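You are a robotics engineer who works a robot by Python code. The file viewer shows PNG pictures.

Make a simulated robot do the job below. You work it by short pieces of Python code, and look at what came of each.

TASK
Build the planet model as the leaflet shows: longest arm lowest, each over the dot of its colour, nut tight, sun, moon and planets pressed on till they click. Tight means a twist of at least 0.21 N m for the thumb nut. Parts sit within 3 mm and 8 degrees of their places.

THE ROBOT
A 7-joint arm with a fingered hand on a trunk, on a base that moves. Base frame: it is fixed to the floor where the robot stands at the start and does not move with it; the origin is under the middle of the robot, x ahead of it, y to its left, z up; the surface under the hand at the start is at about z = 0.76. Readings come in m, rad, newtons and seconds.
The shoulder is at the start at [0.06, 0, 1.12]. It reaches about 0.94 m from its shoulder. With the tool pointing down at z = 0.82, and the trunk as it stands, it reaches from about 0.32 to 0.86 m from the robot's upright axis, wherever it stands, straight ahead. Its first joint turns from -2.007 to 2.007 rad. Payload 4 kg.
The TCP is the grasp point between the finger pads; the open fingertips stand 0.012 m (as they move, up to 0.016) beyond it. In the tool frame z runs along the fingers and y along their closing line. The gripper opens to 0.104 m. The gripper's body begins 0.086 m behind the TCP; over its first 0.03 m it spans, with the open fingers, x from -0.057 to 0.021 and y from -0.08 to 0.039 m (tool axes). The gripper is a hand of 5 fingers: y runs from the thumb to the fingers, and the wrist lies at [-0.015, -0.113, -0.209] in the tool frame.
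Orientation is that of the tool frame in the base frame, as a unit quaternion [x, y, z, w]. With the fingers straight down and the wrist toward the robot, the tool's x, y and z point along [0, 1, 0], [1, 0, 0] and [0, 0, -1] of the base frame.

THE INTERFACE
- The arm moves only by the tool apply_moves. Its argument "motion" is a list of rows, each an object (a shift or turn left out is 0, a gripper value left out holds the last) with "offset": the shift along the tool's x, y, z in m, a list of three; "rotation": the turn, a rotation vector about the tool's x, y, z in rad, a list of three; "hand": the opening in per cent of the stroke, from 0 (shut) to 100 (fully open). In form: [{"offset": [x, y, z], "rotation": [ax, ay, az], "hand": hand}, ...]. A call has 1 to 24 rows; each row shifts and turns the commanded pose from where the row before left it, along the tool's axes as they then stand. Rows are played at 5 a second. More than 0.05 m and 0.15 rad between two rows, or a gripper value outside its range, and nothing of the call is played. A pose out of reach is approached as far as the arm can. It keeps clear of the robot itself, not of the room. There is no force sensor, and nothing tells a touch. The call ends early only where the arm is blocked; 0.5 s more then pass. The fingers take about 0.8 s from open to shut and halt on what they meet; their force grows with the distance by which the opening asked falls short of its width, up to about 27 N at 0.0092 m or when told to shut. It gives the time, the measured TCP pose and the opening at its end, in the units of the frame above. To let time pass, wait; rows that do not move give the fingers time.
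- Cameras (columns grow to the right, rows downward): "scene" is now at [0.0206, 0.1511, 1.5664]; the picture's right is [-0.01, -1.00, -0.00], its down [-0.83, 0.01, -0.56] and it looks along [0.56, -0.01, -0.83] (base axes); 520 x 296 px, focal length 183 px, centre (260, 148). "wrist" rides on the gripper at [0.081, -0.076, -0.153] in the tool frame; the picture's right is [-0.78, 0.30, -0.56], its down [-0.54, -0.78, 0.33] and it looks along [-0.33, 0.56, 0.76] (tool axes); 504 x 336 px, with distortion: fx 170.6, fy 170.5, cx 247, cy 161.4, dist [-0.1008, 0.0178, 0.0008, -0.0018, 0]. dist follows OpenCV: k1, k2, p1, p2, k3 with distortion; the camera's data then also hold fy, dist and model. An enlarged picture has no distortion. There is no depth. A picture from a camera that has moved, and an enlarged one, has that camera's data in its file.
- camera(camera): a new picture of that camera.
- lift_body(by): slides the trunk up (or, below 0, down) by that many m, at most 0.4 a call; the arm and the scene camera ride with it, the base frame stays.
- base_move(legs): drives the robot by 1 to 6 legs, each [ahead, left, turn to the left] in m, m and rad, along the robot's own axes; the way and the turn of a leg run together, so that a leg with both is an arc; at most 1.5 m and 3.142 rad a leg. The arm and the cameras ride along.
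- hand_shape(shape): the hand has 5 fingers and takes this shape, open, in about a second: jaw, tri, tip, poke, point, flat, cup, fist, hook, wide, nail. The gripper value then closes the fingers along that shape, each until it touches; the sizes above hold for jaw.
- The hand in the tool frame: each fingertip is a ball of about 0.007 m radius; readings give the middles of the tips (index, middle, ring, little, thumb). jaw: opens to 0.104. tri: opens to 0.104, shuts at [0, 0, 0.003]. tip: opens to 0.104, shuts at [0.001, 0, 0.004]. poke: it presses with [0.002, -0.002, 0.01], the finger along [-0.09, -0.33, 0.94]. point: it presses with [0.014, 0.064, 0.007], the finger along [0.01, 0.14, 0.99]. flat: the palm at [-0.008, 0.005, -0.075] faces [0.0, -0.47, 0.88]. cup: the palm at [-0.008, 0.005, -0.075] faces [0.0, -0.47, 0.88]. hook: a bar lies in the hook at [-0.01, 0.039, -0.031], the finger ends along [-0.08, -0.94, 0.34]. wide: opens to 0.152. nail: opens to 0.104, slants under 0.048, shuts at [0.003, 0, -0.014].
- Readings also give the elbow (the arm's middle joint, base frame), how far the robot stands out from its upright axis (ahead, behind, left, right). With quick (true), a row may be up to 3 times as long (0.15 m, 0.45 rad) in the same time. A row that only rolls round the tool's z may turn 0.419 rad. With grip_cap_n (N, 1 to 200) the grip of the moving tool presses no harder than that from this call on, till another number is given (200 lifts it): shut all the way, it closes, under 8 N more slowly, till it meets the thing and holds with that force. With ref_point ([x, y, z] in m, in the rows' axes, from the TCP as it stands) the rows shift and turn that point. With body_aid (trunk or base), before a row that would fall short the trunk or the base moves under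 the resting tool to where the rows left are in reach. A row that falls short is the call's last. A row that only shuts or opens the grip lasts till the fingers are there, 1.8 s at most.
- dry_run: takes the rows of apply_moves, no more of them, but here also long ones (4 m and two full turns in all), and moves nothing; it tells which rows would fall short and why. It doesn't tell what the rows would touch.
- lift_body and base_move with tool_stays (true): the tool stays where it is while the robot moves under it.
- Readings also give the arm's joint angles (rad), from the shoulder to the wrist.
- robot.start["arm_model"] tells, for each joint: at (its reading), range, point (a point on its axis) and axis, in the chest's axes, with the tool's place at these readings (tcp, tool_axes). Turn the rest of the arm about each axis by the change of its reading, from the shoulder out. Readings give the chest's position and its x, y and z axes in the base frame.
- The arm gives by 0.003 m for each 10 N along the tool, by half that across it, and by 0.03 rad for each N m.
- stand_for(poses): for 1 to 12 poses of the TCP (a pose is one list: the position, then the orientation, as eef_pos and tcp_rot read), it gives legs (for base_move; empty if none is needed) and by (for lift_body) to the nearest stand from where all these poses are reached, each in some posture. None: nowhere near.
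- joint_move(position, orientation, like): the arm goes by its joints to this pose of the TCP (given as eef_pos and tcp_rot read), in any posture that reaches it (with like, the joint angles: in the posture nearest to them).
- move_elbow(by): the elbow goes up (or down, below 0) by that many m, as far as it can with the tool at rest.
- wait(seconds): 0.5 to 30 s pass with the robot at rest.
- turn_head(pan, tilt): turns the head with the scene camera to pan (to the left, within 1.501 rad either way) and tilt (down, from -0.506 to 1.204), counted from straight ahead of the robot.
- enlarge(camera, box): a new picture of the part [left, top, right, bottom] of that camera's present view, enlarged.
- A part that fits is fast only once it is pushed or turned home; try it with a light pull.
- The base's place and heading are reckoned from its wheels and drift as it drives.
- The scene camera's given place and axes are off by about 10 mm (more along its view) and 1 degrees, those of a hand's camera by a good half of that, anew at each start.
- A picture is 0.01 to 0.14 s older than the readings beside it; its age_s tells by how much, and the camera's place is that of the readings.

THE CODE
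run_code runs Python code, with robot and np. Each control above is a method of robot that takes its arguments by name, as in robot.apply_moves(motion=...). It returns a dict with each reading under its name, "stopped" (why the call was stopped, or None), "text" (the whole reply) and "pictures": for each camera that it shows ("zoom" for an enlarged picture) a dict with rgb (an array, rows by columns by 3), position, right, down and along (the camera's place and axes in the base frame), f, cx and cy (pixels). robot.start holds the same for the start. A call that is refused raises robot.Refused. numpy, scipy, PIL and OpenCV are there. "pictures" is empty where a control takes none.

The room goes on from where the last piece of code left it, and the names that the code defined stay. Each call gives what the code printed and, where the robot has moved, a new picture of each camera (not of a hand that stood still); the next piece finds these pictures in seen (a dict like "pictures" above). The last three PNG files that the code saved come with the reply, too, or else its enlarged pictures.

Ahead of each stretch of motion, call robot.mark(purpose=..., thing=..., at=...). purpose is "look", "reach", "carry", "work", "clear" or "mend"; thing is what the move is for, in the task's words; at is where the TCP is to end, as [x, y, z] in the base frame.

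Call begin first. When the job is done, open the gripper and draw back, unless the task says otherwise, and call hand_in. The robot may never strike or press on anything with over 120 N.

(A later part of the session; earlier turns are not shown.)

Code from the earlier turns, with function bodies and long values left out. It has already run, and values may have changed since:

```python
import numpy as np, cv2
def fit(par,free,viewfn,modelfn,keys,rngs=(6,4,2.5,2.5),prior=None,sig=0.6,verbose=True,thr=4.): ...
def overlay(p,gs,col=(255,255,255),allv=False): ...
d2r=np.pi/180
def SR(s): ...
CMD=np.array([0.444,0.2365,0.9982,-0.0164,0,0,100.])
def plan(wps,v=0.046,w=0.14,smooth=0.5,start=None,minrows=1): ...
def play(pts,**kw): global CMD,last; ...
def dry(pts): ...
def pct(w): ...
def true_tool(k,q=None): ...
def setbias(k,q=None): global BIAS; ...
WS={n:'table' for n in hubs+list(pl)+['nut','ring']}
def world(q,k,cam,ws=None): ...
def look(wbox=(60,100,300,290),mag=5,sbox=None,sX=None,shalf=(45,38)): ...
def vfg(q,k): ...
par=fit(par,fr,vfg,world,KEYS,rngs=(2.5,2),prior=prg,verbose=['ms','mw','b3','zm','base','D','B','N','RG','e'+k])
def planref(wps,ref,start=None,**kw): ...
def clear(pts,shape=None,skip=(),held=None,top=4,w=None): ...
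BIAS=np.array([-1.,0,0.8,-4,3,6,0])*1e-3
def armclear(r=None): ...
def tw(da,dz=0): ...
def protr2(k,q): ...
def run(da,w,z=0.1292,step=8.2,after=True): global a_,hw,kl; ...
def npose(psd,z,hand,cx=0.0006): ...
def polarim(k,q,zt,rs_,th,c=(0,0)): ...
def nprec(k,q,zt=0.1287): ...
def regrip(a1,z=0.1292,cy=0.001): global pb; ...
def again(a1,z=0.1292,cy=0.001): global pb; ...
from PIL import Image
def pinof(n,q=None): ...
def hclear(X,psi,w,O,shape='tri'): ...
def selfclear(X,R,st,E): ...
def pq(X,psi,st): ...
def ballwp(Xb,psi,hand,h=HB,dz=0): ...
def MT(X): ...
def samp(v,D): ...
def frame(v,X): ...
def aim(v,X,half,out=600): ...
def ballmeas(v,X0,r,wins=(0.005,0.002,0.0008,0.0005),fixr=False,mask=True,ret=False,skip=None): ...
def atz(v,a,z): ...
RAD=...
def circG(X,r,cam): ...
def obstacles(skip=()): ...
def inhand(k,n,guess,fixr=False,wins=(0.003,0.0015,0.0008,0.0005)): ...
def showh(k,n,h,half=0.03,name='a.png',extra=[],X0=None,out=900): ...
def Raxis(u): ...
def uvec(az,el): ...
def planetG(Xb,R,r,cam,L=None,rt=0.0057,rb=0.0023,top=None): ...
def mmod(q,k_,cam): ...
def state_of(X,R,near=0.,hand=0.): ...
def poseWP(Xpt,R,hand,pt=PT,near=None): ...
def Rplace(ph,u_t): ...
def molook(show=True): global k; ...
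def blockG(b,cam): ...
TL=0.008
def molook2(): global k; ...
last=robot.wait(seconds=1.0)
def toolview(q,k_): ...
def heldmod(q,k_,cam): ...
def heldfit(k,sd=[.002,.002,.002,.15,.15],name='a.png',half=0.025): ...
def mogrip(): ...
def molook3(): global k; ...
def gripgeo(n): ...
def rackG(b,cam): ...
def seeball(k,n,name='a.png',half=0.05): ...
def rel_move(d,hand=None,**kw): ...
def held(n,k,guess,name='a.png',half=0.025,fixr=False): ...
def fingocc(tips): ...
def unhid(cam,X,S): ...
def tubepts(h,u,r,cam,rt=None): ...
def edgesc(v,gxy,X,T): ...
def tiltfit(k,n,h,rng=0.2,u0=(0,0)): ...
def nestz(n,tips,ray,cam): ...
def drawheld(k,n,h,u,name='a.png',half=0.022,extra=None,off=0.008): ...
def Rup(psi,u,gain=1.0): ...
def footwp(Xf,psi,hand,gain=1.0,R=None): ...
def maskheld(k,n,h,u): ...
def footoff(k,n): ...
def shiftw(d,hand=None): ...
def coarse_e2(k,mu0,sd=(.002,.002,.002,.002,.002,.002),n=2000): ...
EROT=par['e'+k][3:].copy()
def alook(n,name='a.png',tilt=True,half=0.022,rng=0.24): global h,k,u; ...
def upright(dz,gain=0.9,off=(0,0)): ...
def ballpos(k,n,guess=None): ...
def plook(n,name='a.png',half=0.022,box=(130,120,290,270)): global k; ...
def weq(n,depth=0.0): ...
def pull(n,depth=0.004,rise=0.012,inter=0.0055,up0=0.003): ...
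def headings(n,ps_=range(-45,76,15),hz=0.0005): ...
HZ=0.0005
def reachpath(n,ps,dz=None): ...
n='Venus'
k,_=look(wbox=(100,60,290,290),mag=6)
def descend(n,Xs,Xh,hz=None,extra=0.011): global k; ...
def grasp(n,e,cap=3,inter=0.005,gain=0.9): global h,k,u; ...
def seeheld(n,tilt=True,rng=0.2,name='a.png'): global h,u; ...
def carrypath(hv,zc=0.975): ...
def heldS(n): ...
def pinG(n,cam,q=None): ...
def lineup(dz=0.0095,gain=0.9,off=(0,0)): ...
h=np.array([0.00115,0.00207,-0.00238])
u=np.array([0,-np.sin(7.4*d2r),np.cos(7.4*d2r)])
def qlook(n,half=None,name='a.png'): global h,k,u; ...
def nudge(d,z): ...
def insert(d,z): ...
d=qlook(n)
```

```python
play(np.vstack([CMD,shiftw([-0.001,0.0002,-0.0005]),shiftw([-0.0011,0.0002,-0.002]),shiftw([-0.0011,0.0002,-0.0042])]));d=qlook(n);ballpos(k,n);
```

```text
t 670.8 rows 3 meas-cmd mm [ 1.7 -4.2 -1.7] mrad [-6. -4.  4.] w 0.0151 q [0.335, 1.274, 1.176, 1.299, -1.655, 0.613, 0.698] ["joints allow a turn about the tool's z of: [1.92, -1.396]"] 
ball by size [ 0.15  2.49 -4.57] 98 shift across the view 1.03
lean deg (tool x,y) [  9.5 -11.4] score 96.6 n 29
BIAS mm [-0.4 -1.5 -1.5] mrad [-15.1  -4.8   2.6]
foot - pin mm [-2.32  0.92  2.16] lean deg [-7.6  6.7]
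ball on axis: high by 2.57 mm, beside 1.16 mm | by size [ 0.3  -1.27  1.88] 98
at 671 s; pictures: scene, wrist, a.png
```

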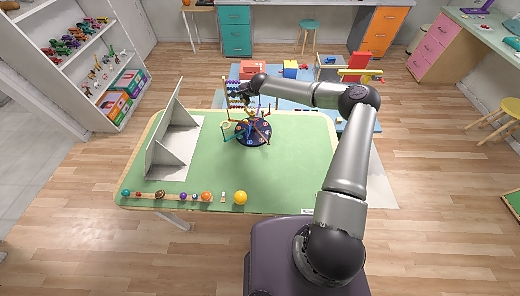

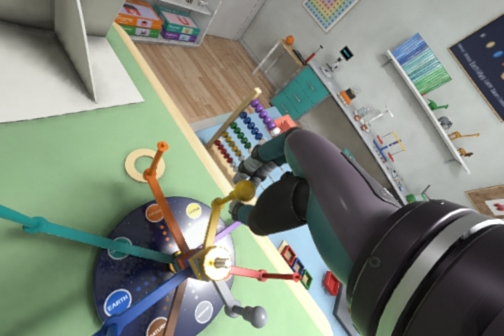

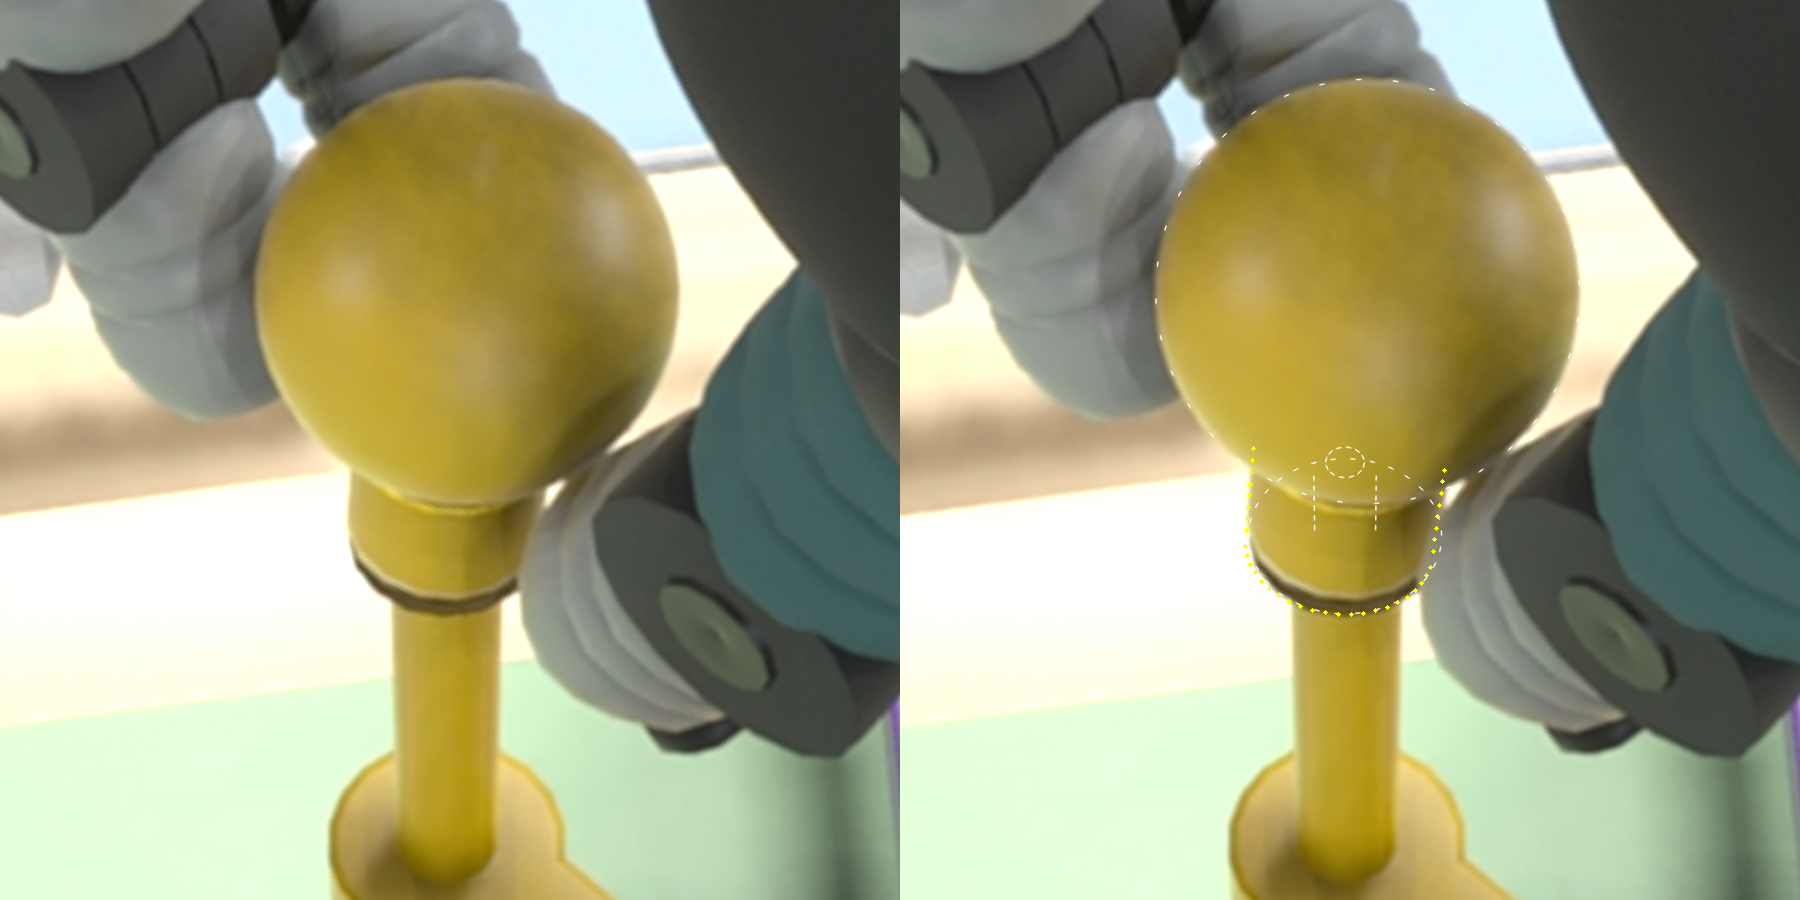

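```python
def zc(n): return 0.0133+np.sqrt(RAD[n]**2-0.0062**2)
def press(n,over=0.003):
    WS[n]='on';X0=pinof(n)+[0,0,RAD[n]+TL];par[n]=np.r_[X0,RAD[n]];ps=CMD[3]+BIAS[3];w,_=weq(n);op=pct(w+0.008)
    o=CMD.copy();o[6]=op;top=ballwp(X0,ps,op,h=[0.0003,0.0015,zc(n)+0.004]);c_=top.copy();c_[6]=pct(0.001);c1=top.copy();c1[6]=op*0.55
    dn=ballwp(X0,ps,c_[6],h=[0.0003,0.0015,zc(n)-over]);up=plan([top],start=o,v=0.013,w=0.1,smooth=0.25)[1:]
    robot.mark(purpose='work',thing=n,at=[float(x) for x in dn[:3]])
    play(np.vstack([CMD,o,up,c_,np.linspace(c_,dn,4)[1:]]),grip_cap_n=8);print(np.array(last['fingertips'])[[0,1,4]].tolist(),'contact at %.1f'%(zc(n)*1e3))
press(n);t_=plook(n,half=0.026,box=(130,120,290,290))
```

```text
t 674.9 rows 8 meas-cmd mm [ 0.6 -1.9  0.8] mrad [-7. -2. -1.] w 0.0 q [0.284, 1.272, 1.253, 1.164, -1.454, 0.81, 0.483] ["joints allow a turn about the tool's z of: [1.745, -1.222]"] 
[[0.009, 0.003, 0.0041], [-0.0087, 0.0051, 0.0025], [0.0004, -0.0025, 0.0021]] contact at 22.9
BIAS mm [-0.8 -0.6  1.3] mrad [-16.6  -0.7  -1.3]
seated ball in tool [-0.7  1.4 22.7]
at 675 s; pictures: scene, wrist, a.png
```

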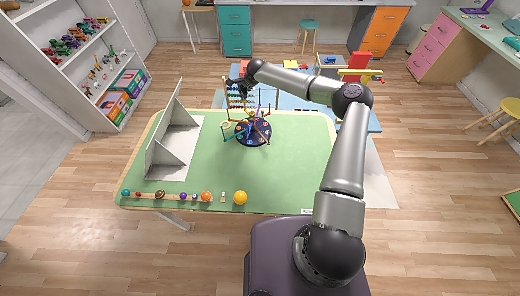

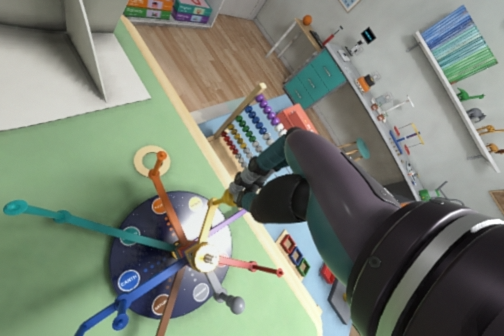

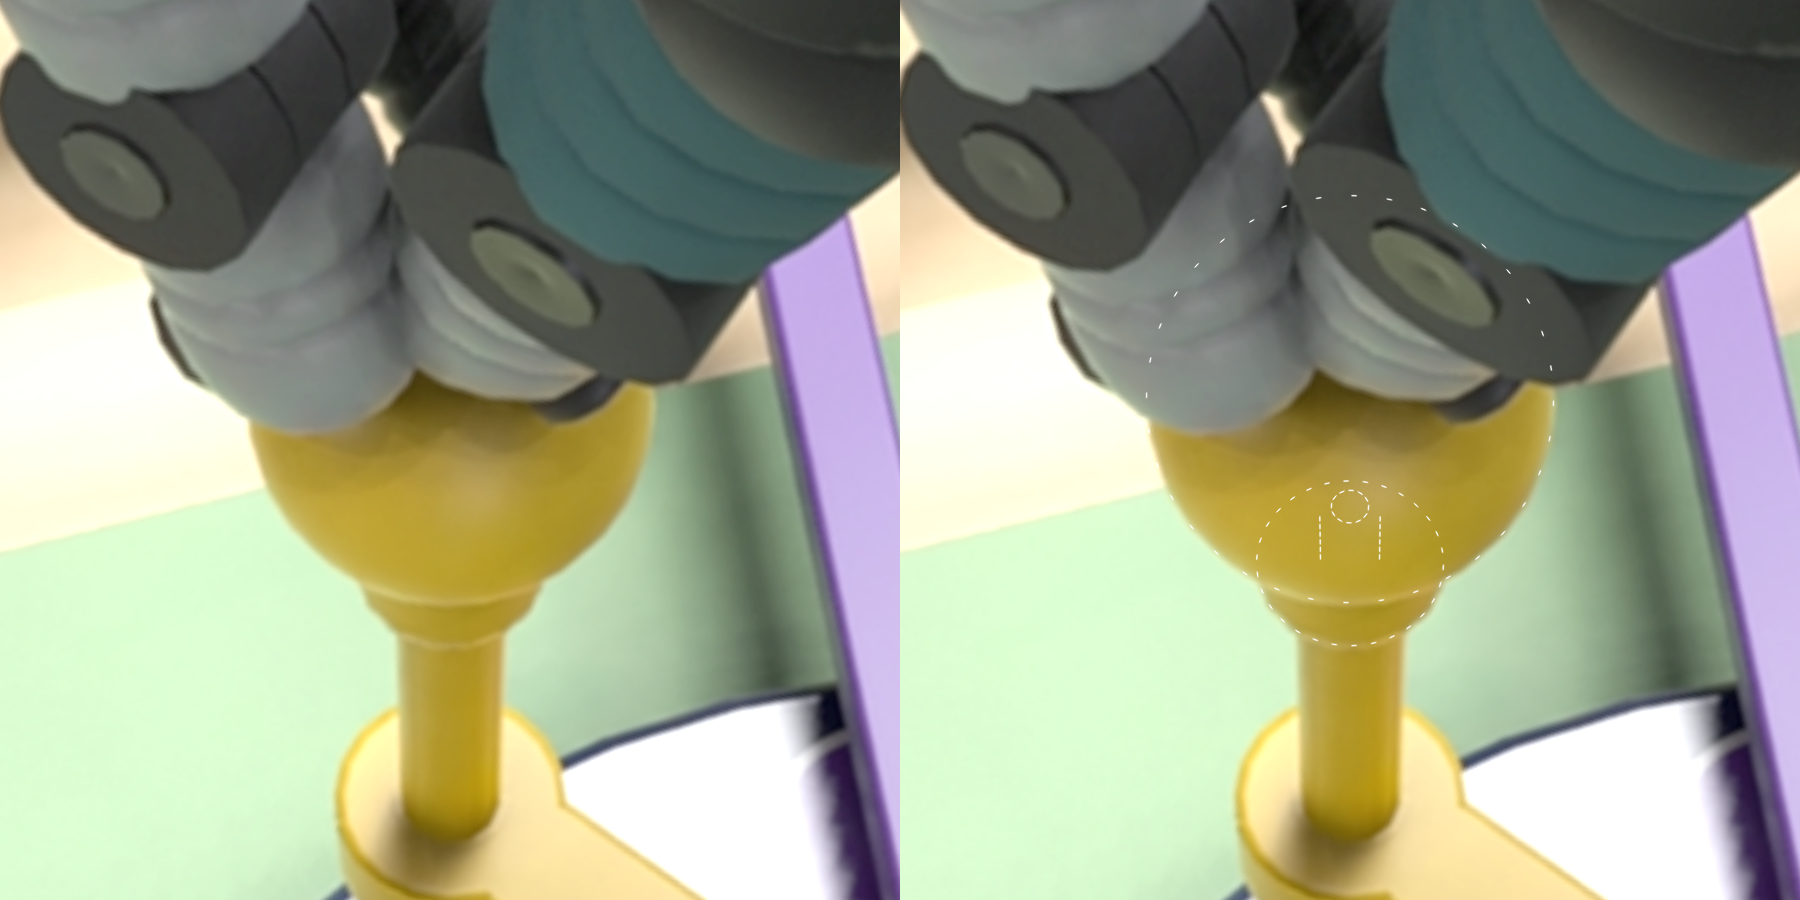

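```python
BZ=-0.0012;pull(n,up0=0.005,rise=0.013);t_=plook(n,half=0.026,box=(130,120,290,290));ballpos(k,n);
```

```text
t 677.2 rows 5 meas-cmd mm [ 1.5 -1.2 -1.9] mrad [-7.  2.  6.] w 0.0196 q [0.272, 1.302, 1.223, 1.15, -1.457, 0.784, 0.482] ["joints allow a turn about the tool's z of: [1.745, -1.222]"] 
[[0.009, 0.0168, 0.004], [-0.0097, 0.016, 0.0033], [0.0002, -0.0181, 0.003]]
t 678.4 rows 3 meas-cmd mm [ 1.  -1.9 -1.6] mrad [-7.  2.  6.] w 0.0179 q [0.276, 1.281, 1.232, 1.154, -1.438, 0.799, 0.473] ["joints allow a turn about the tool's z of: [1.745, -1.222]"] 
[[0.0095, 0.0152, 0.0042], [-0.0083, 0.0154, 0.0029], [0.0007, -0.0172, 0.0031]]
BIAS mm [-1.1 -0.4 -1.1] mrad [-16.4   2.2   6.6]
seated ball in tool [-0.1  1.2 12.6]
ball on axis: high by 0.01 mm, beside 0.01 mm | by size [ 0.64 -0.24 -1.11] 76
at 678 s; pictures: scene, wrist, a.png
```

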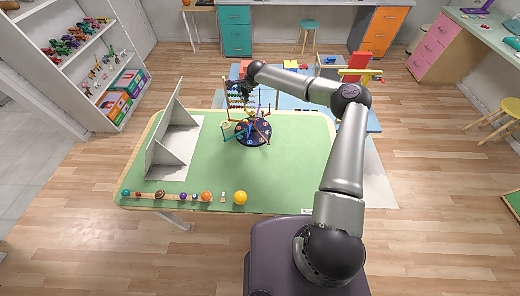

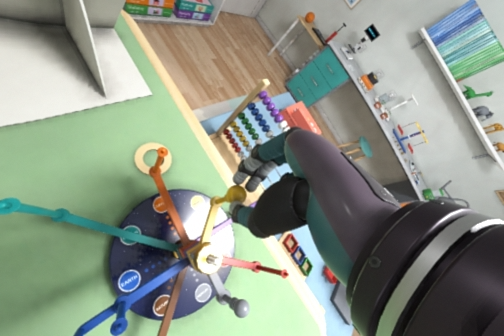

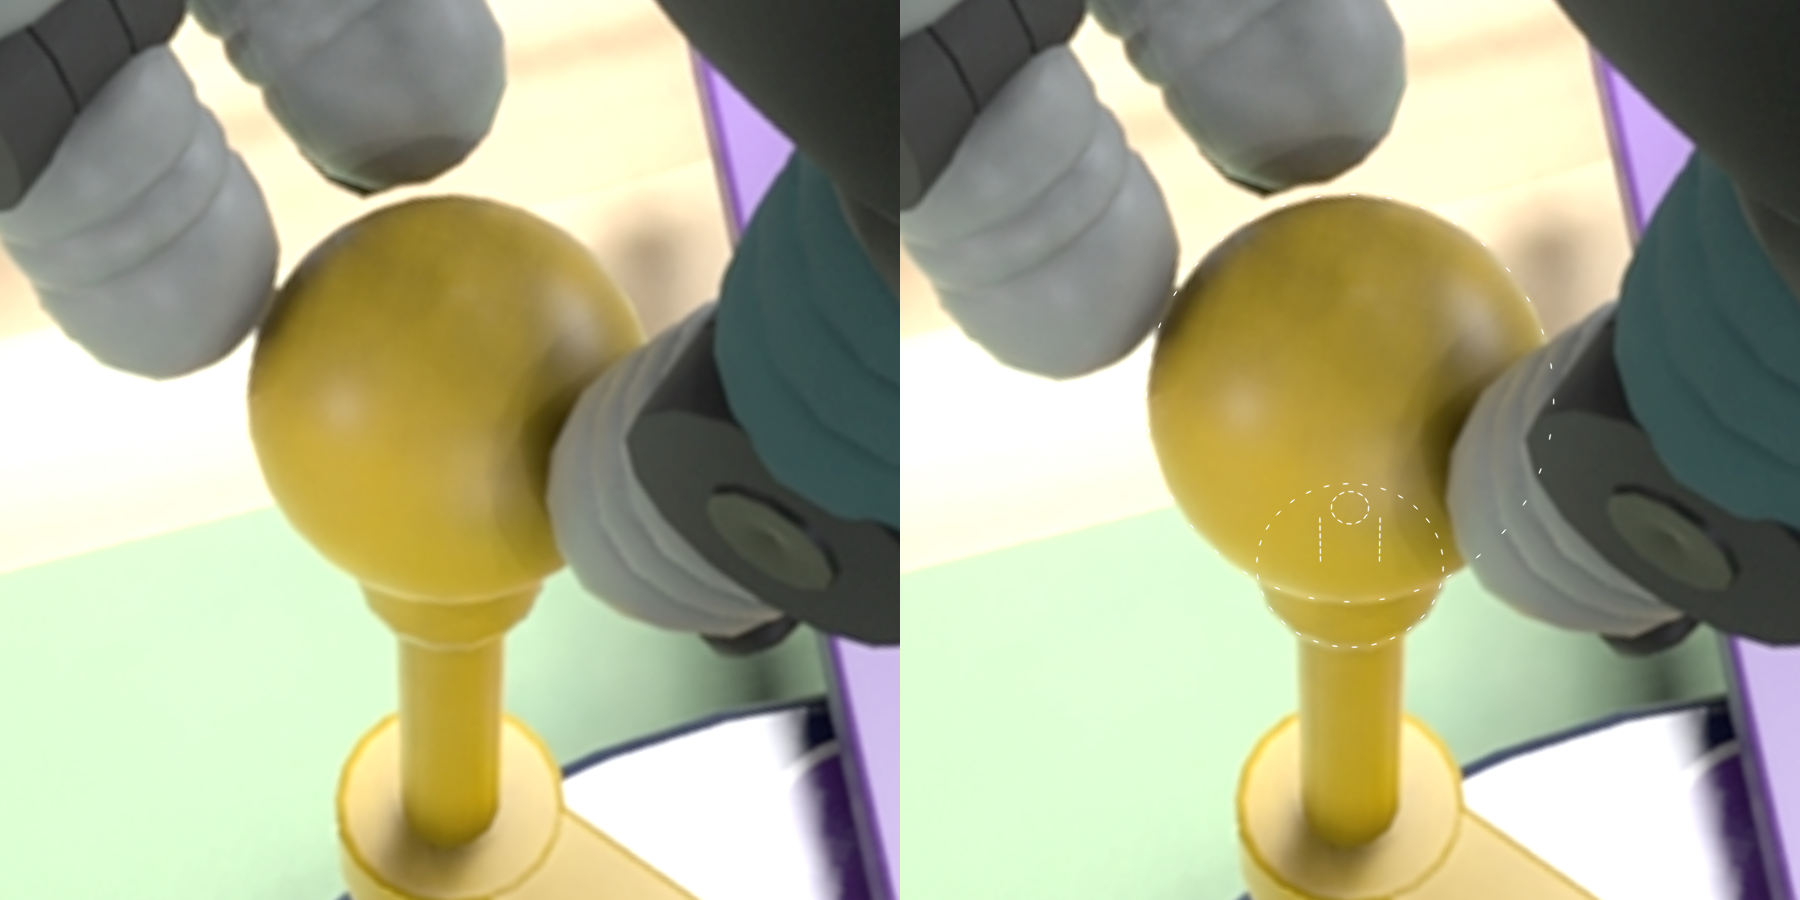

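```python
n='Earth';headings(n,range(15,46,5));ps=28*d2r;pts=reachpath(n,ps);print(len(pts));clear(pts,top=5);dry(pts)
```

```text
Earth pick  [(15, 4), (20, 6), (25, 8), (30, 9), (35, 6), (40, 3), (45, 0)]
Earth place [(15, 9), (20, 10), (25, 12), (30, 14), (35, 16), (40, 18), (45, 20)]
16
clear (15 rows): thumb-Venus -2mm@0.0; index-Venus 2mm@0.0; thumb-Jupiter 15mm@15.0; index-Earth 16mm@15.0; thumb-Earth 16mm@15.0
dry: every row is in reach
fingertips at the last pose, as now bent (base frame): [[0.318, 0.298, 0.817], [0.326, 0.282, 0.818], [0.314, 0.258, 0.88], [0.319, 0.247, 0.886], [0.294, 0.275, 0.818]]
at 678 s; pictures: scene, wrist
```

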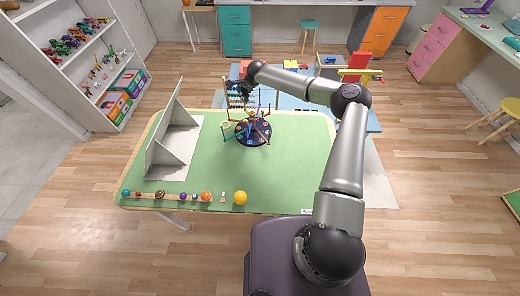

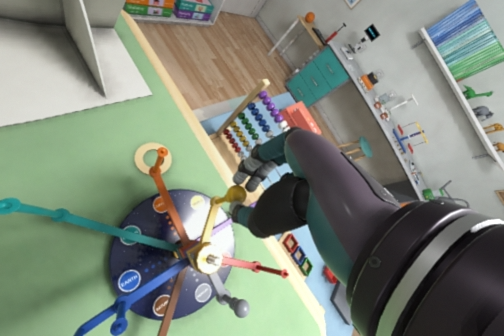

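```python
robot.mark(purpose='reach',thing='Earth',at=[float(x) for x in par[n][:3]])
play(pts);armclear()
k,_=look(wbox=(130,100,290,290),mag=6);Xs,Xh=seeball(k,n,half=0.07)
```

```text
t 682.1 rows 15 meas-cmd mm [-0.3  1.2  0.1] mrad [-5. -1.  3.] w 0.0371 q [-0.41, 1.218, 0.997, 1.96, -2.126, 1.145, 2.093] ["joints allow a turn about the tool's z of: [1.571, -4.887]"] 
arm clear Jupiter 177 mm swivel right 54 deg
Earth 91 by size [0.3084 0.2837 0.7947] by height [0.3087 0.2835 0.7941] in tool [-1.1  5.4 25.4] [-1.3  5.7 26. ]
at 682 s; pictures: scene, wrist, a.png
```

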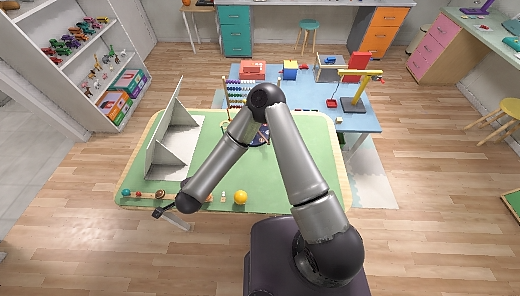

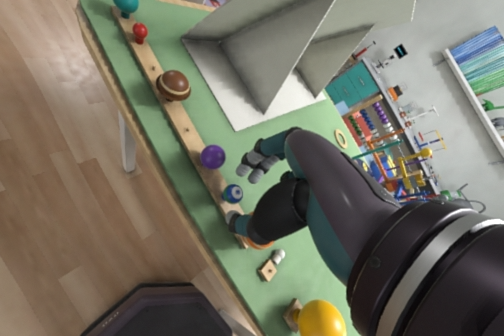

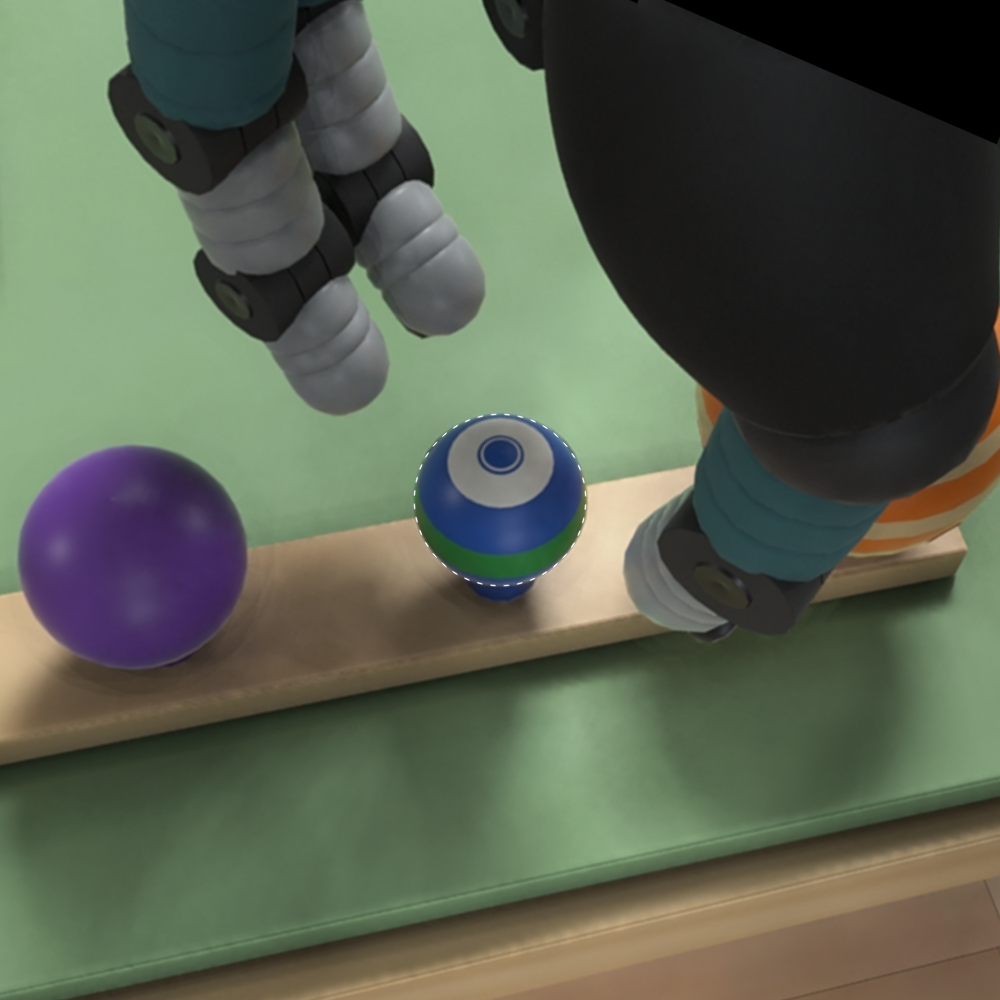

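```python
YB=0.0011
def descend(n,Xs,Xh,hz=None,extra=0.011):
    global k
    hz=HZ if hz is None else hz;w,yb=weq(n);yb+=YB;Xm=(Xs+Xh)/2;par[n][:2]=Xm[:2];setbias(k);BIAS[:2]=0.3*BIAS[:2]+0.7*np.array([0.001,0.0008]);BIAS[2]=0.5*BIAS[2]-0.0003;BIAS[3:]=0
    g=ballwp(Xm,CMD[3],pct(w+extra),h=[0.0003,yb,hz]);a=g.copy();a[2]+=0.014;a[6]=CMD[6]
    play(plan([a,g],v=0.014,smooth=0.35));k,_=look(wbox=(170,130,300,260),mag=6);Xs,Xh=seeball(k,n,half=RAD[n]+0.025)
    X,R=true_tool(k);e=R.T@(0.65*Xs+0.35*Xh-X)-[0.0003,yb,hz];print('off by',np.round(e*1e3,1),np.array(last['fingertips'])[[0,1,4]].tolist());return e
e=descend(n,Xs,Xh)
```

```text
BIAS mm [-3.6  0.8 -0.5] mrad [-2.5 -0.6  1.8]
t 683.2 rows 3 meas-cmd mm [1.3 1.3 0.7] mrad [-5. -1.  3.] w 0.0336 q [-0.429, 1.272, 0.951, 1.934, -2.183, 1.134, 2.128] ["joints allow a turn about the tool's z of: [1.571, -4.887]"] 
Earth 80 by size [0.3088 0.2838 0.7959] by height [0.31   0.2834 0.7941] in tool [-0.6  3.8 -0.1] [-1.4  4.7  1.7]
off by [-1.2  2.1  0. ] [[0.0093, 0.0232, 0.0038], [-0.0088, 0.0235, 0.0032], [-0.0002, -0.0255, 0.0029]]
at 683 s; pictures: scene, wrist, a.png
```

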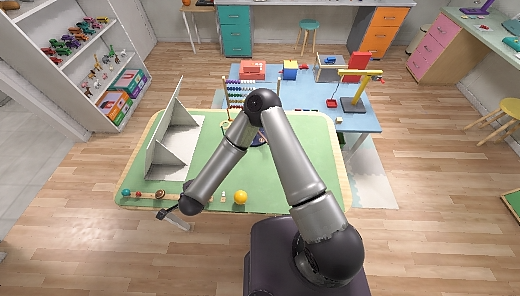

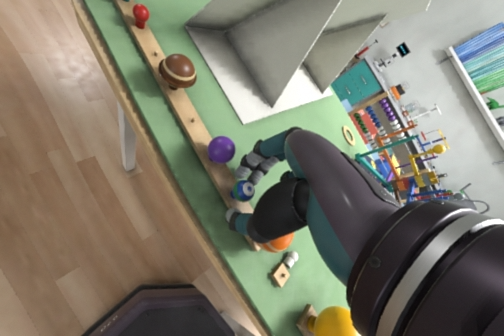

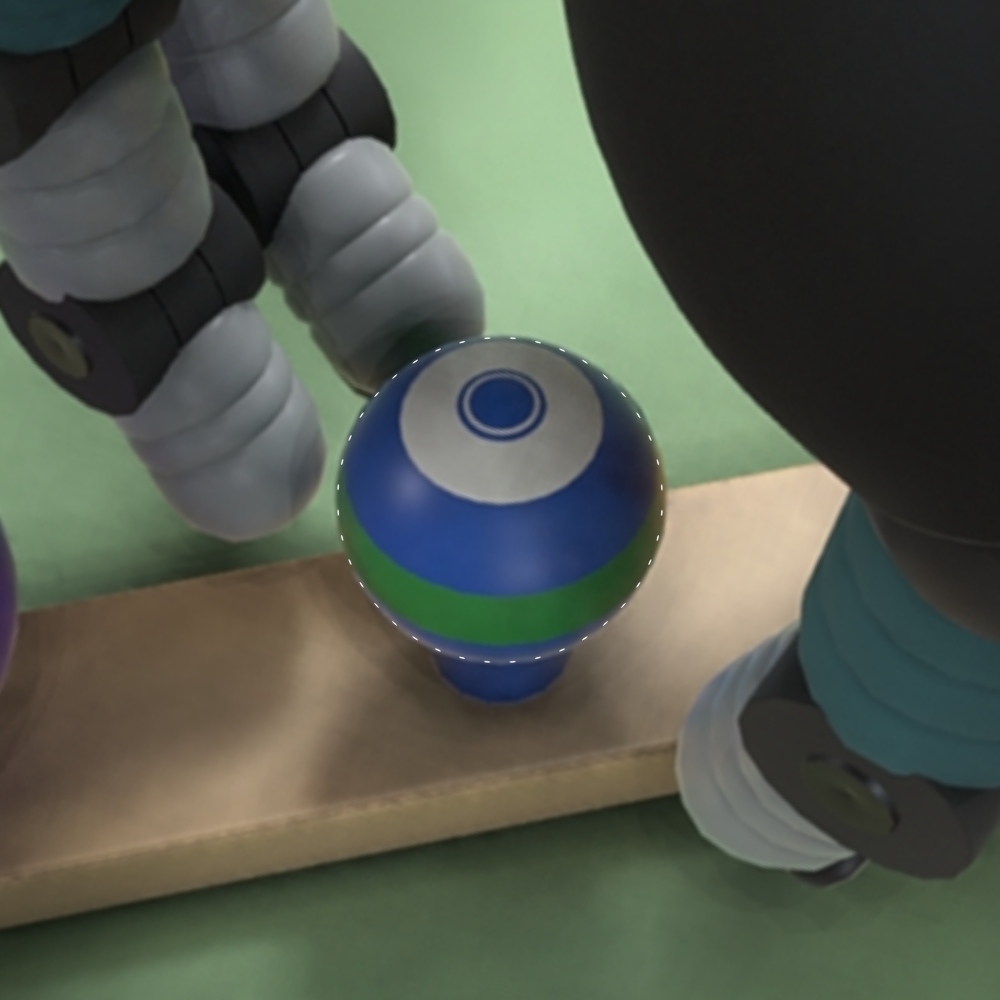

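```python
RAD['Earth']=0.01205
def grasp(n,e,cap=3,inter=0.005,gain=0.9,hz=None):
    global k,h,u
    w,yb=weq(n);s1=rel_move(gain*np.array(e),pct(w+0.005));s2=s1.copy();s2[6]=pct(w-inter)
    play(np.vstack([CMD,s1,s1,s2,s2]),grip_cap_n=cap);print(np.array(last['fingertips'])[[0,1,4]].tolist())
    k,_=look(wbox=(170,130,300,260),mag=6);h=np.array([0.0003,yb+YB,(HZ if hz is None else hz)-0.002]);seeheld(n)
grasp(n,[-0.0013,0.0023,0.0005])
```

```text
t 685.0 rows 4 meas-cmd mm [ 1.3  2.5 -0.2] mrad [-5. -1.  3.] w 0.0212 q [-0.424, 1.271, 0.948, 1.929, -2.183, 1.127, 2.119] ["joints allow a turn about the tool's z of: [1.571, -5.061]"] 
[[0.0085, 0.0164, 0.0046], [-0.0093, 0.0172, 0.0032], [0.0005, -0.016, 0.0034]]
ball [-0.34  3.26  0.08] 91 tip gaps [-2.6 -2.2  0.5]
lean deg (tool x,y) [ 3.6 -9. ] score 60.3 n 24
at 687 s; pictures: scene, wrist, a.png
```

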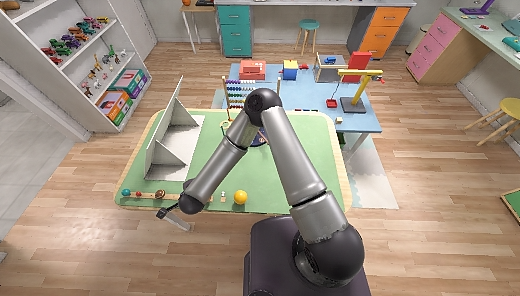

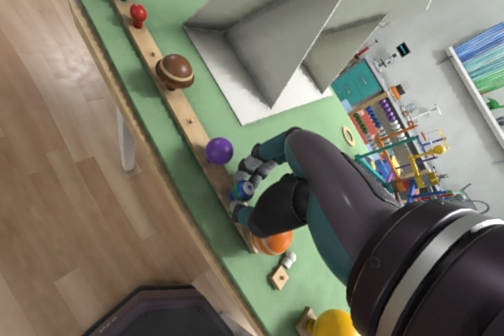

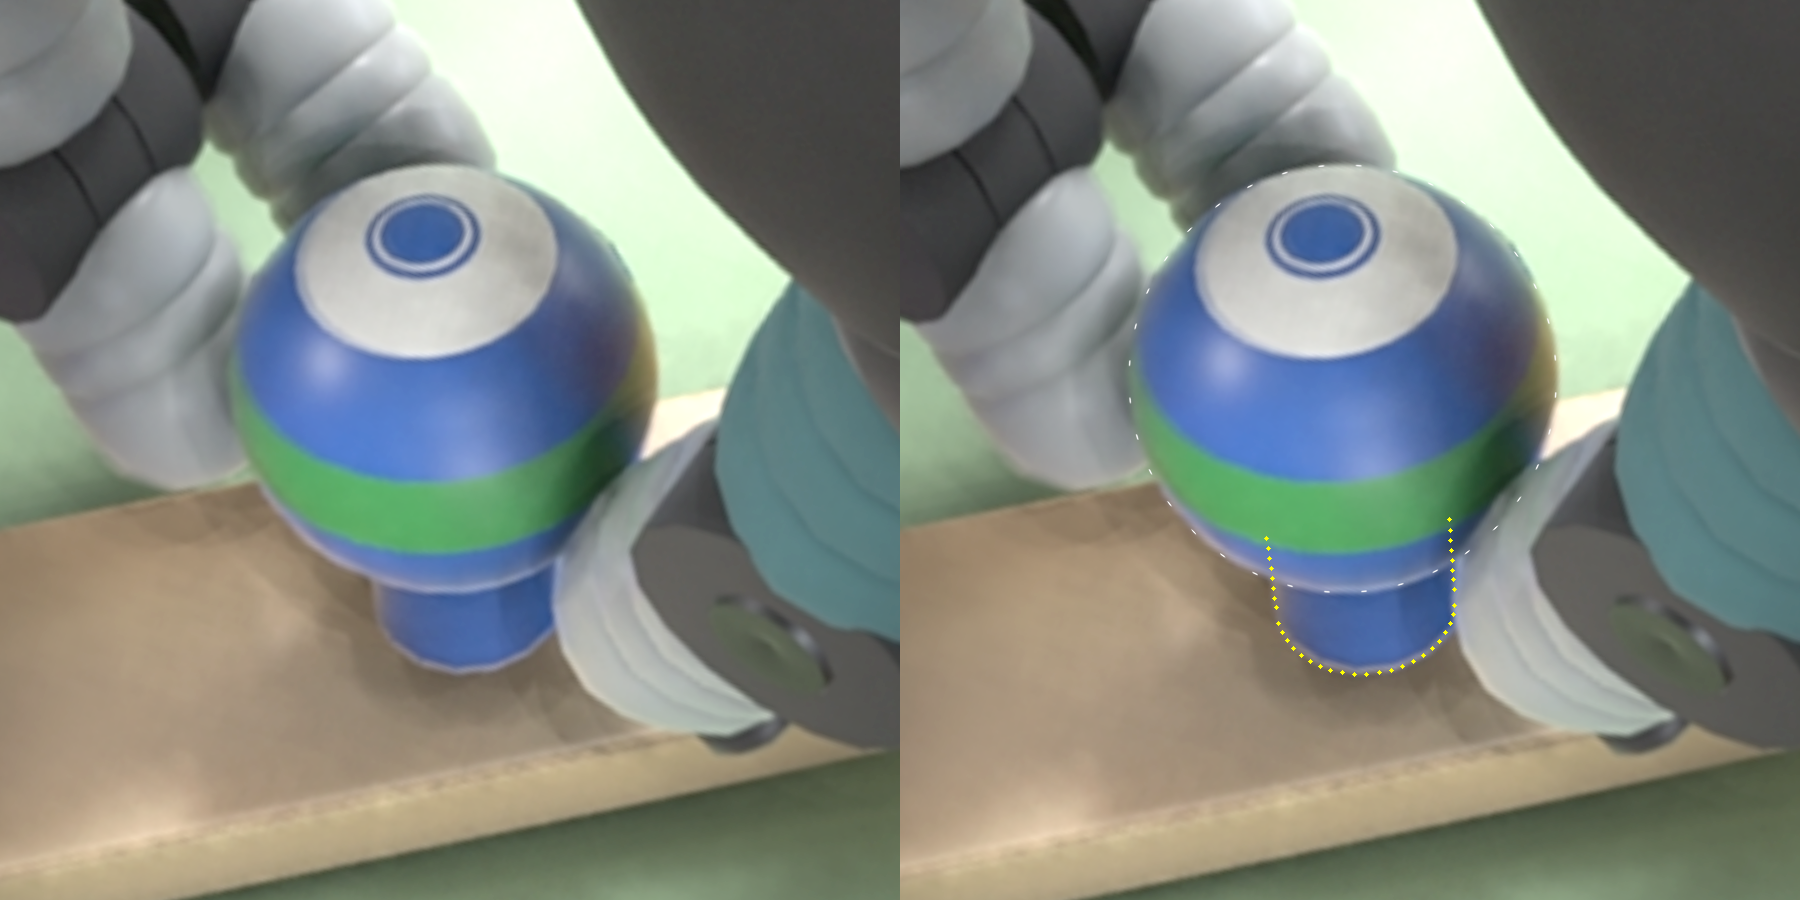

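```python
WS[n]='hand';BIAS[:]=[-0.001,0.0,0.0,-0.016,0,0.002,0];ps=40*d2r
hv=footwp(pinof(n)+[0,0,0.007+0.010],ps,CMD[6],gain=0.9);pts=carrypath(hv);print(len(pts));clear(pts,held=heldS(n),top=5);dry(pts)
```

```text
15
clear (14 rows): HELD-blue 8mm@14.0; thumb-Jupiter 9mm@0.0; curl-Jupiter 11mm@0.0; index-Neptune 13mm@0.0; HELD-Jupiter 17mm@1.3
dry: every row is in reach
fingertips at the last pose, as now bent (base frame): [[0.6, 0.075, 0.951], [0.611, 0.061, 0.953], [0.595, 0.031, 1.013], [0.601, 0.022, 1.019], [0.581, 0.047, 0.948]]
at 687 s; pictures: scene, wrist
```

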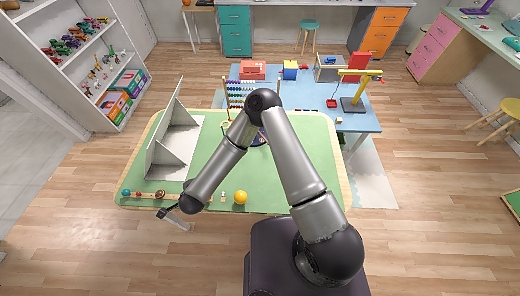

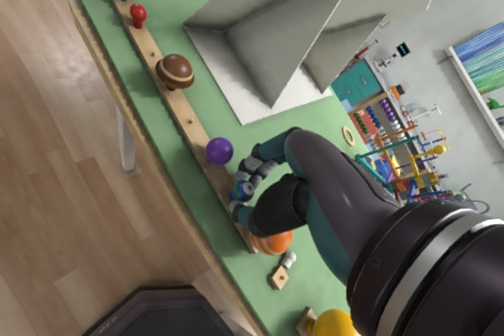

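```python
robot.mark(purpose='carry',thing='Earth',at=[float(x) for x in pinof(n)+[0,0,0.018]])
play(pts);print(np.array(last['fingertips'])[[0,1,4]].tolist())
d=alook(n,half=0.028)
v=vfg(par,k);Image.fromarray(overlay(v,world(par,k,v['position']))).save('b.png')
```

```text
t 691.4 rows 14 meas-cmd mm [ 1.3 -0.3 -2.9] mrad [-9. -2.  2.] w 0.0197 q [0.51, 0.906, 1.038, 1.841, -1.717, 0.305, 0.878] ["joints allow a turn about the tool's z of: [3.665, 0.0]"] 
[[0.0078, 0.0158, 0.0041], [-0.0093, 0.0172, 0.0032], [0.0005, -0.016, 0.0034]]
ball by size [-0.41  2.31 -1.6 ] 83 e [ -3.4  -3.9  -1.1 -11.2   3.9   7.2]
lean deg (tool x,y) [ 0.  -6.9] score 52.5 n 17
BIAS mm [-1.2  1.5 -2.9] mrad [-18.6  -3.1   2.7]
foot - pin mm [ 0.27  0.26 15.66] lean deg [ 2.9 -1.9]
at 691 s; pictures: scene, wrist, a.png, b.png
```

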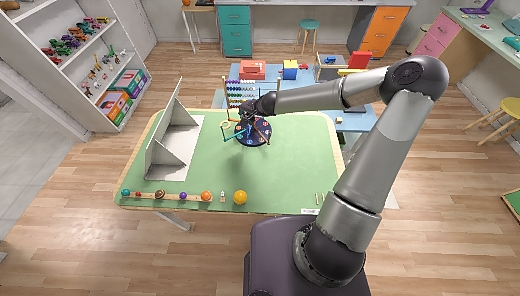

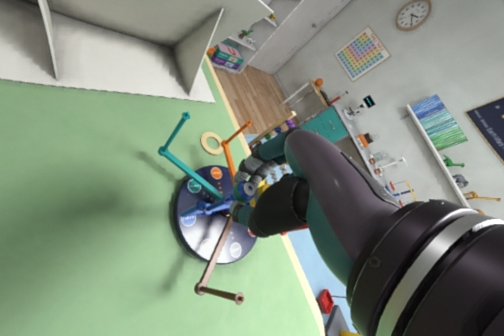

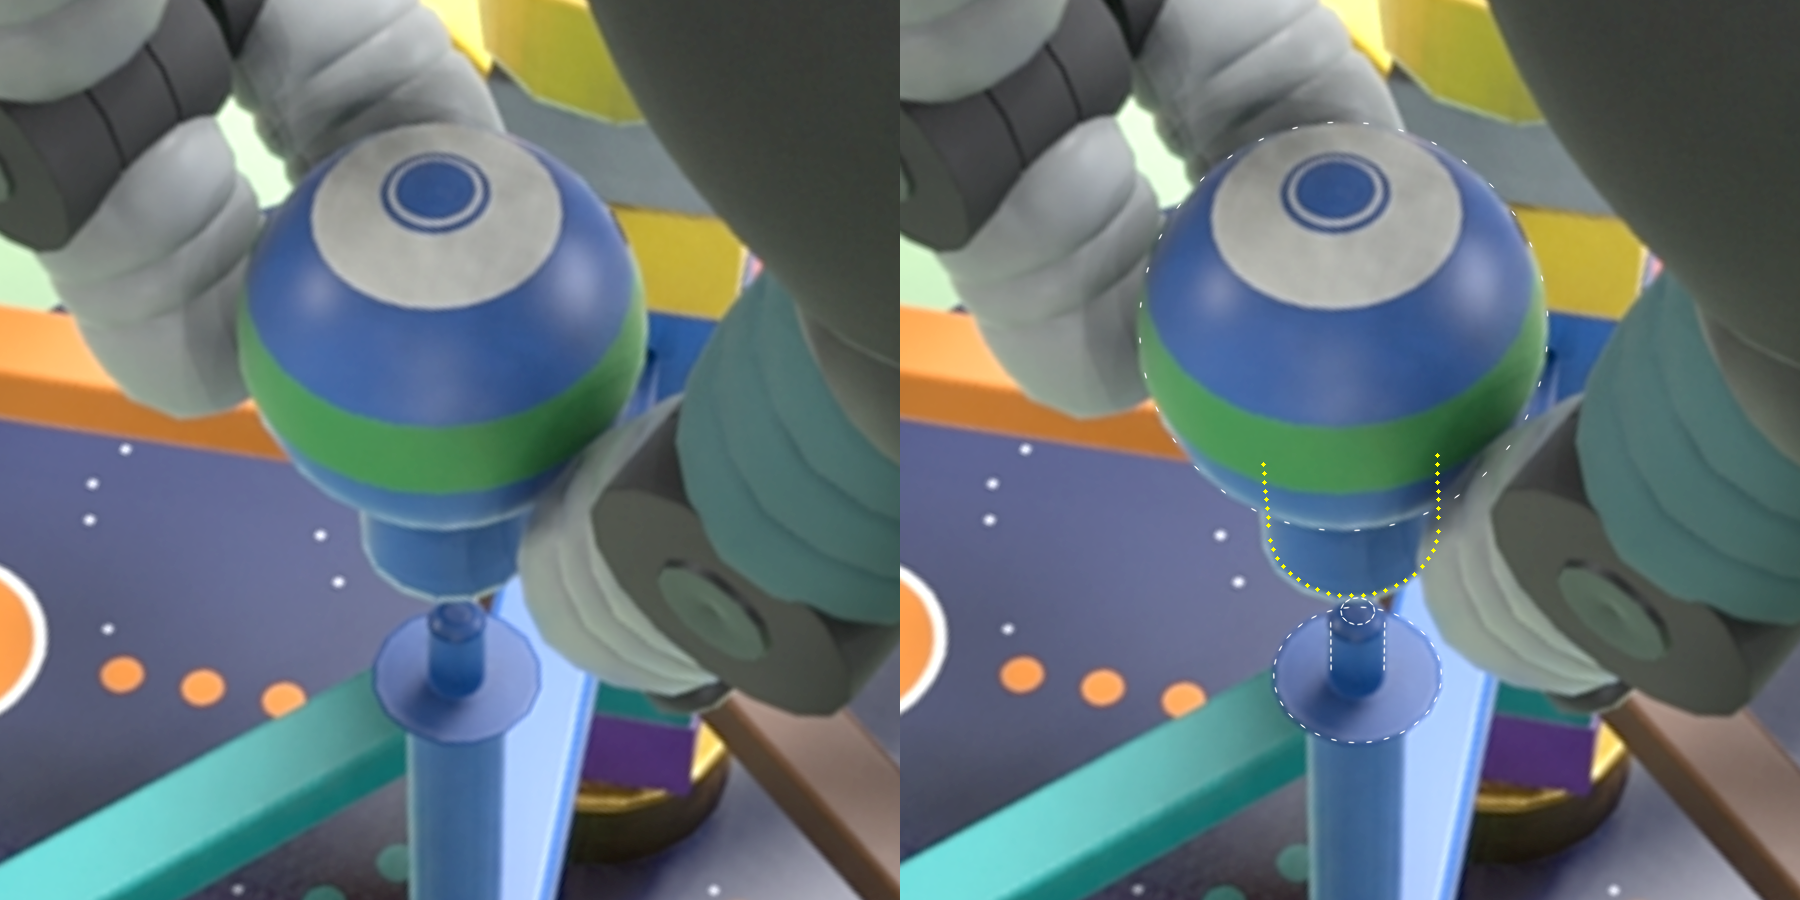

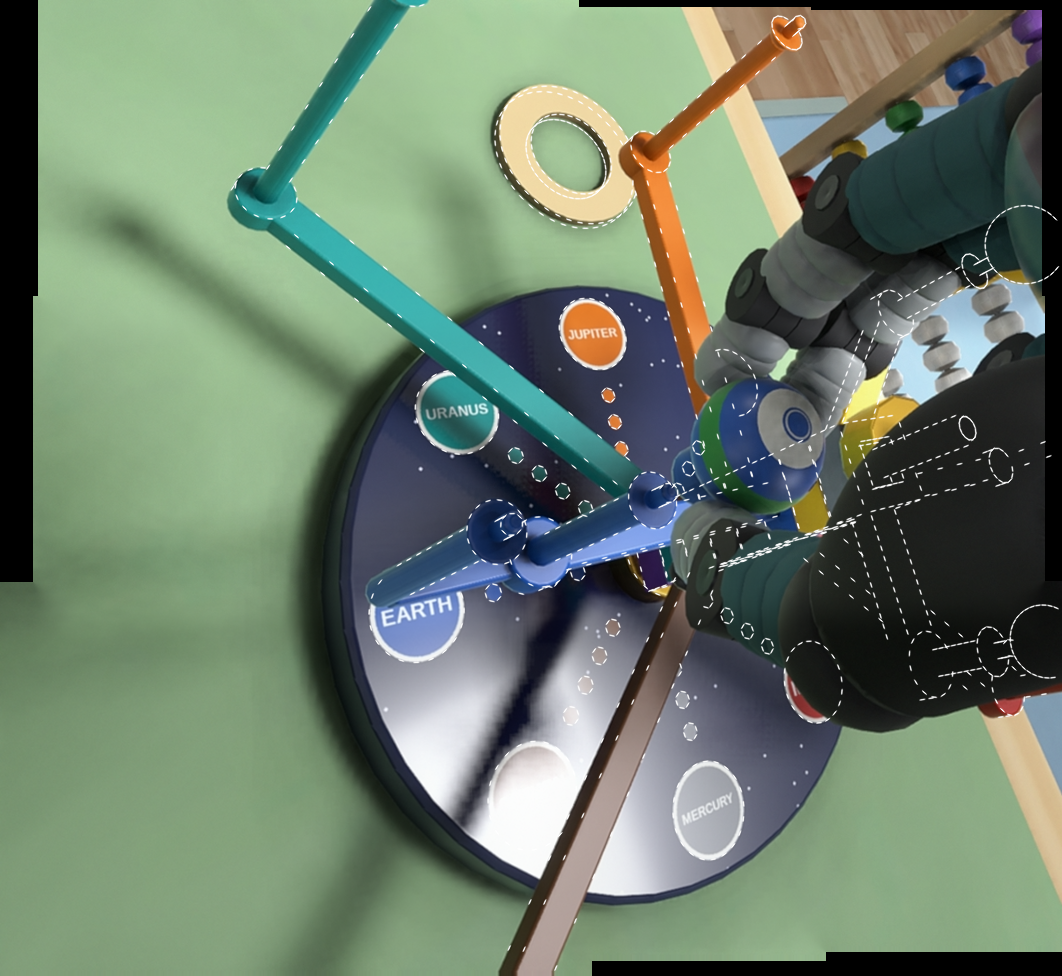

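```python
import inspect
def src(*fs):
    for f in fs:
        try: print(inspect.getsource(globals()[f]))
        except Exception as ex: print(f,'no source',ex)
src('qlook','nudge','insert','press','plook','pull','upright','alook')
```

```text
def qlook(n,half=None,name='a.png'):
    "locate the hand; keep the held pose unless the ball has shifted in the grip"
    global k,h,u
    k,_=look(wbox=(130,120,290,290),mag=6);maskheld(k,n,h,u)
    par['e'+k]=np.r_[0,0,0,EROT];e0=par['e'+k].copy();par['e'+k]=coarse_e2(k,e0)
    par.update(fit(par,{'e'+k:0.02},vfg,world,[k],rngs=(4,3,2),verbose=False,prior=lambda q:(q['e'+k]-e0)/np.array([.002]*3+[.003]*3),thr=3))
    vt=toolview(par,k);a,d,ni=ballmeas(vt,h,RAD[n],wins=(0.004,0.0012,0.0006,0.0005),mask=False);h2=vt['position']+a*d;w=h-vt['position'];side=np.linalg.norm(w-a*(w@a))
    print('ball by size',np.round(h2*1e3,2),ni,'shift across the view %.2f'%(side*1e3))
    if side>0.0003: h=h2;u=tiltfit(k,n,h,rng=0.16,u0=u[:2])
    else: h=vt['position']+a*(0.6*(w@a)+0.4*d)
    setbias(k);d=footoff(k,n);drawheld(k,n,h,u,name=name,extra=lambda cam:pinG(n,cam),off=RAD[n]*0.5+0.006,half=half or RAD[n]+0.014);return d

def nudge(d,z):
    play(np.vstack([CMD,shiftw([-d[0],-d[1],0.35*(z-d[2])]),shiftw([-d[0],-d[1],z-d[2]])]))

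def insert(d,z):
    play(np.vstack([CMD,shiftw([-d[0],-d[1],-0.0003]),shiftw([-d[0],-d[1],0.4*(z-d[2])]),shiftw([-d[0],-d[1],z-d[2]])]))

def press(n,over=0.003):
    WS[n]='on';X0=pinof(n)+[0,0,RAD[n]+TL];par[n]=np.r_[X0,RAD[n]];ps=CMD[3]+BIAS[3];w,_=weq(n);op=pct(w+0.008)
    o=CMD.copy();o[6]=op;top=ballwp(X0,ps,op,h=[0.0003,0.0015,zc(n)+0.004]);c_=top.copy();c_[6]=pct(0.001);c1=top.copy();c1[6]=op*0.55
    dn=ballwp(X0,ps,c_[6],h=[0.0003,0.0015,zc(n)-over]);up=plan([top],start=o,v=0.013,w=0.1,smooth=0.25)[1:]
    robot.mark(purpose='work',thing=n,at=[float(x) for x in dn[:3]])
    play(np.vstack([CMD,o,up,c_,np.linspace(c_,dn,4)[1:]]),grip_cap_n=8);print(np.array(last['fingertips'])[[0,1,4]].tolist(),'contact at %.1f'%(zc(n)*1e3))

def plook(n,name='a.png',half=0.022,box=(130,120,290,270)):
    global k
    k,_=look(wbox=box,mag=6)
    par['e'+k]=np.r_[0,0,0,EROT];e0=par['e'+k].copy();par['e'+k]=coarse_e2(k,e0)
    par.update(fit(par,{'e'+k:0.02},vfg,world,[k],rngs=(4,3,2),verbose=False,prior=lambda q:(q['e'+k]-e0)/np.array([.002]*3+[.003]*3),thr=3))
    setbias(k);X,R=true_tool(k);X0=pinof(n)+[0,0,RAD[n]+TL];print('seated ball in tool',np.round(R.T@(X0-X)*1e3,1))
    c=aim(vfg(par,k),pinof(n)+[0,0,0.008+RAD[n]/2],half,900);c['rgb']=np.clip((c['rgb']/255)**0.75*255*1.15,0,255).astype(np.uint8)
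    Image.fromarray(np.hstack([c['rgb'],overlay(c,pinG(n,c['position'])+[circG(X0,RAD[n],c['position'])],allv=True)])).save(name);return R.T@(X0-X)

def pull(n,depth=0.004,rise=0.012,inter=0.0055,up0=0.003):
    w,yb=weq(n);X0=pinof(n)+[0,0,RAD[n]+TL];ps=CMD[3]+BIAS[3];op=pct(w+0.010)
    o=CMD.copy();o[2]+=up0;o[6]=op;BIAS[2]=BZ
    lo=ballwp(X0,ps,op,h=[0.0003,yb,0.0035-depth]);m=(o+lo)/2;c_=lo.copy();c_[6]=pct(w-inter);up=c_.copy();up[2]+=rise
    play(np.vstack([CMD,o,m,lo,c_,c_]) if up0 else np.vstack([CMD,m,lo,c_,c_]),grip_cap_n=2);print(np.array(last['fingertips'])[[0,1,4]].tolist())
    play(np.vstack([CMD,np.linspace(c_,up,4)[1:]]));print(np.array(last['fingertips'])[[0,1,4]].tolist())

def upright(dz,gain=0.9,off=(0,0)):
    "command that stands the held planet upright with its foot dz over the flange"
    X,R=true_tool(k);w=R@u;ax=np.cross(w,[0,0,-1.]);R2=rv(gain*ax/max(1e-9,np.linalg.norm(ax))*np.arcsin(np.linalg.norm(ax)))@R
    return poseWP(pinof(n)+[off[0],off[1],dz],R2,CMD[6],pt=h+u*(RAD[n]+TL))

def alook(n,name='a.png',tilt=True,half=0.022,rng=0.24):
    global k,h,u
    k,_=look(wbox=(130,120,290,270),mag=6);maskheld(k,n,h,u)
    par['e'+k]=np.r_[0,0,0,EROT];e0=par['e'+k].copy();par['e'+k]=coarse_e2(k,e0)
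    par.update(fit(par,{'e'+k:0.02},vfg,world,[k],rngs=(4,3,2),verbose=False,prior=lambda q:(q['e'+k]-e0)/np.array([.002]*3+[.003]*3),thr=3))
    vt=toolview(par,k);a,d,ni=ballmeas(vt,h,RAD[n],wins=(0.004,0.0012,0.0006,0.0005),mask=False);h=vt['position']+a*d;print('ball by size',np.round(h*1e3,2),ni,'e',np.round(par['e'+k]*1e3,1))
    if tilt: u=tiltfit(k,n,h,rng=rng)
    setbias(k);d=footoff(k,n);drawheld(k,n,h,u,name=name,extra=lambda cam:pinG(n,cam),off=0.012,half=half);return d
at 691 s; pictures: none, as the robot has not moved
```

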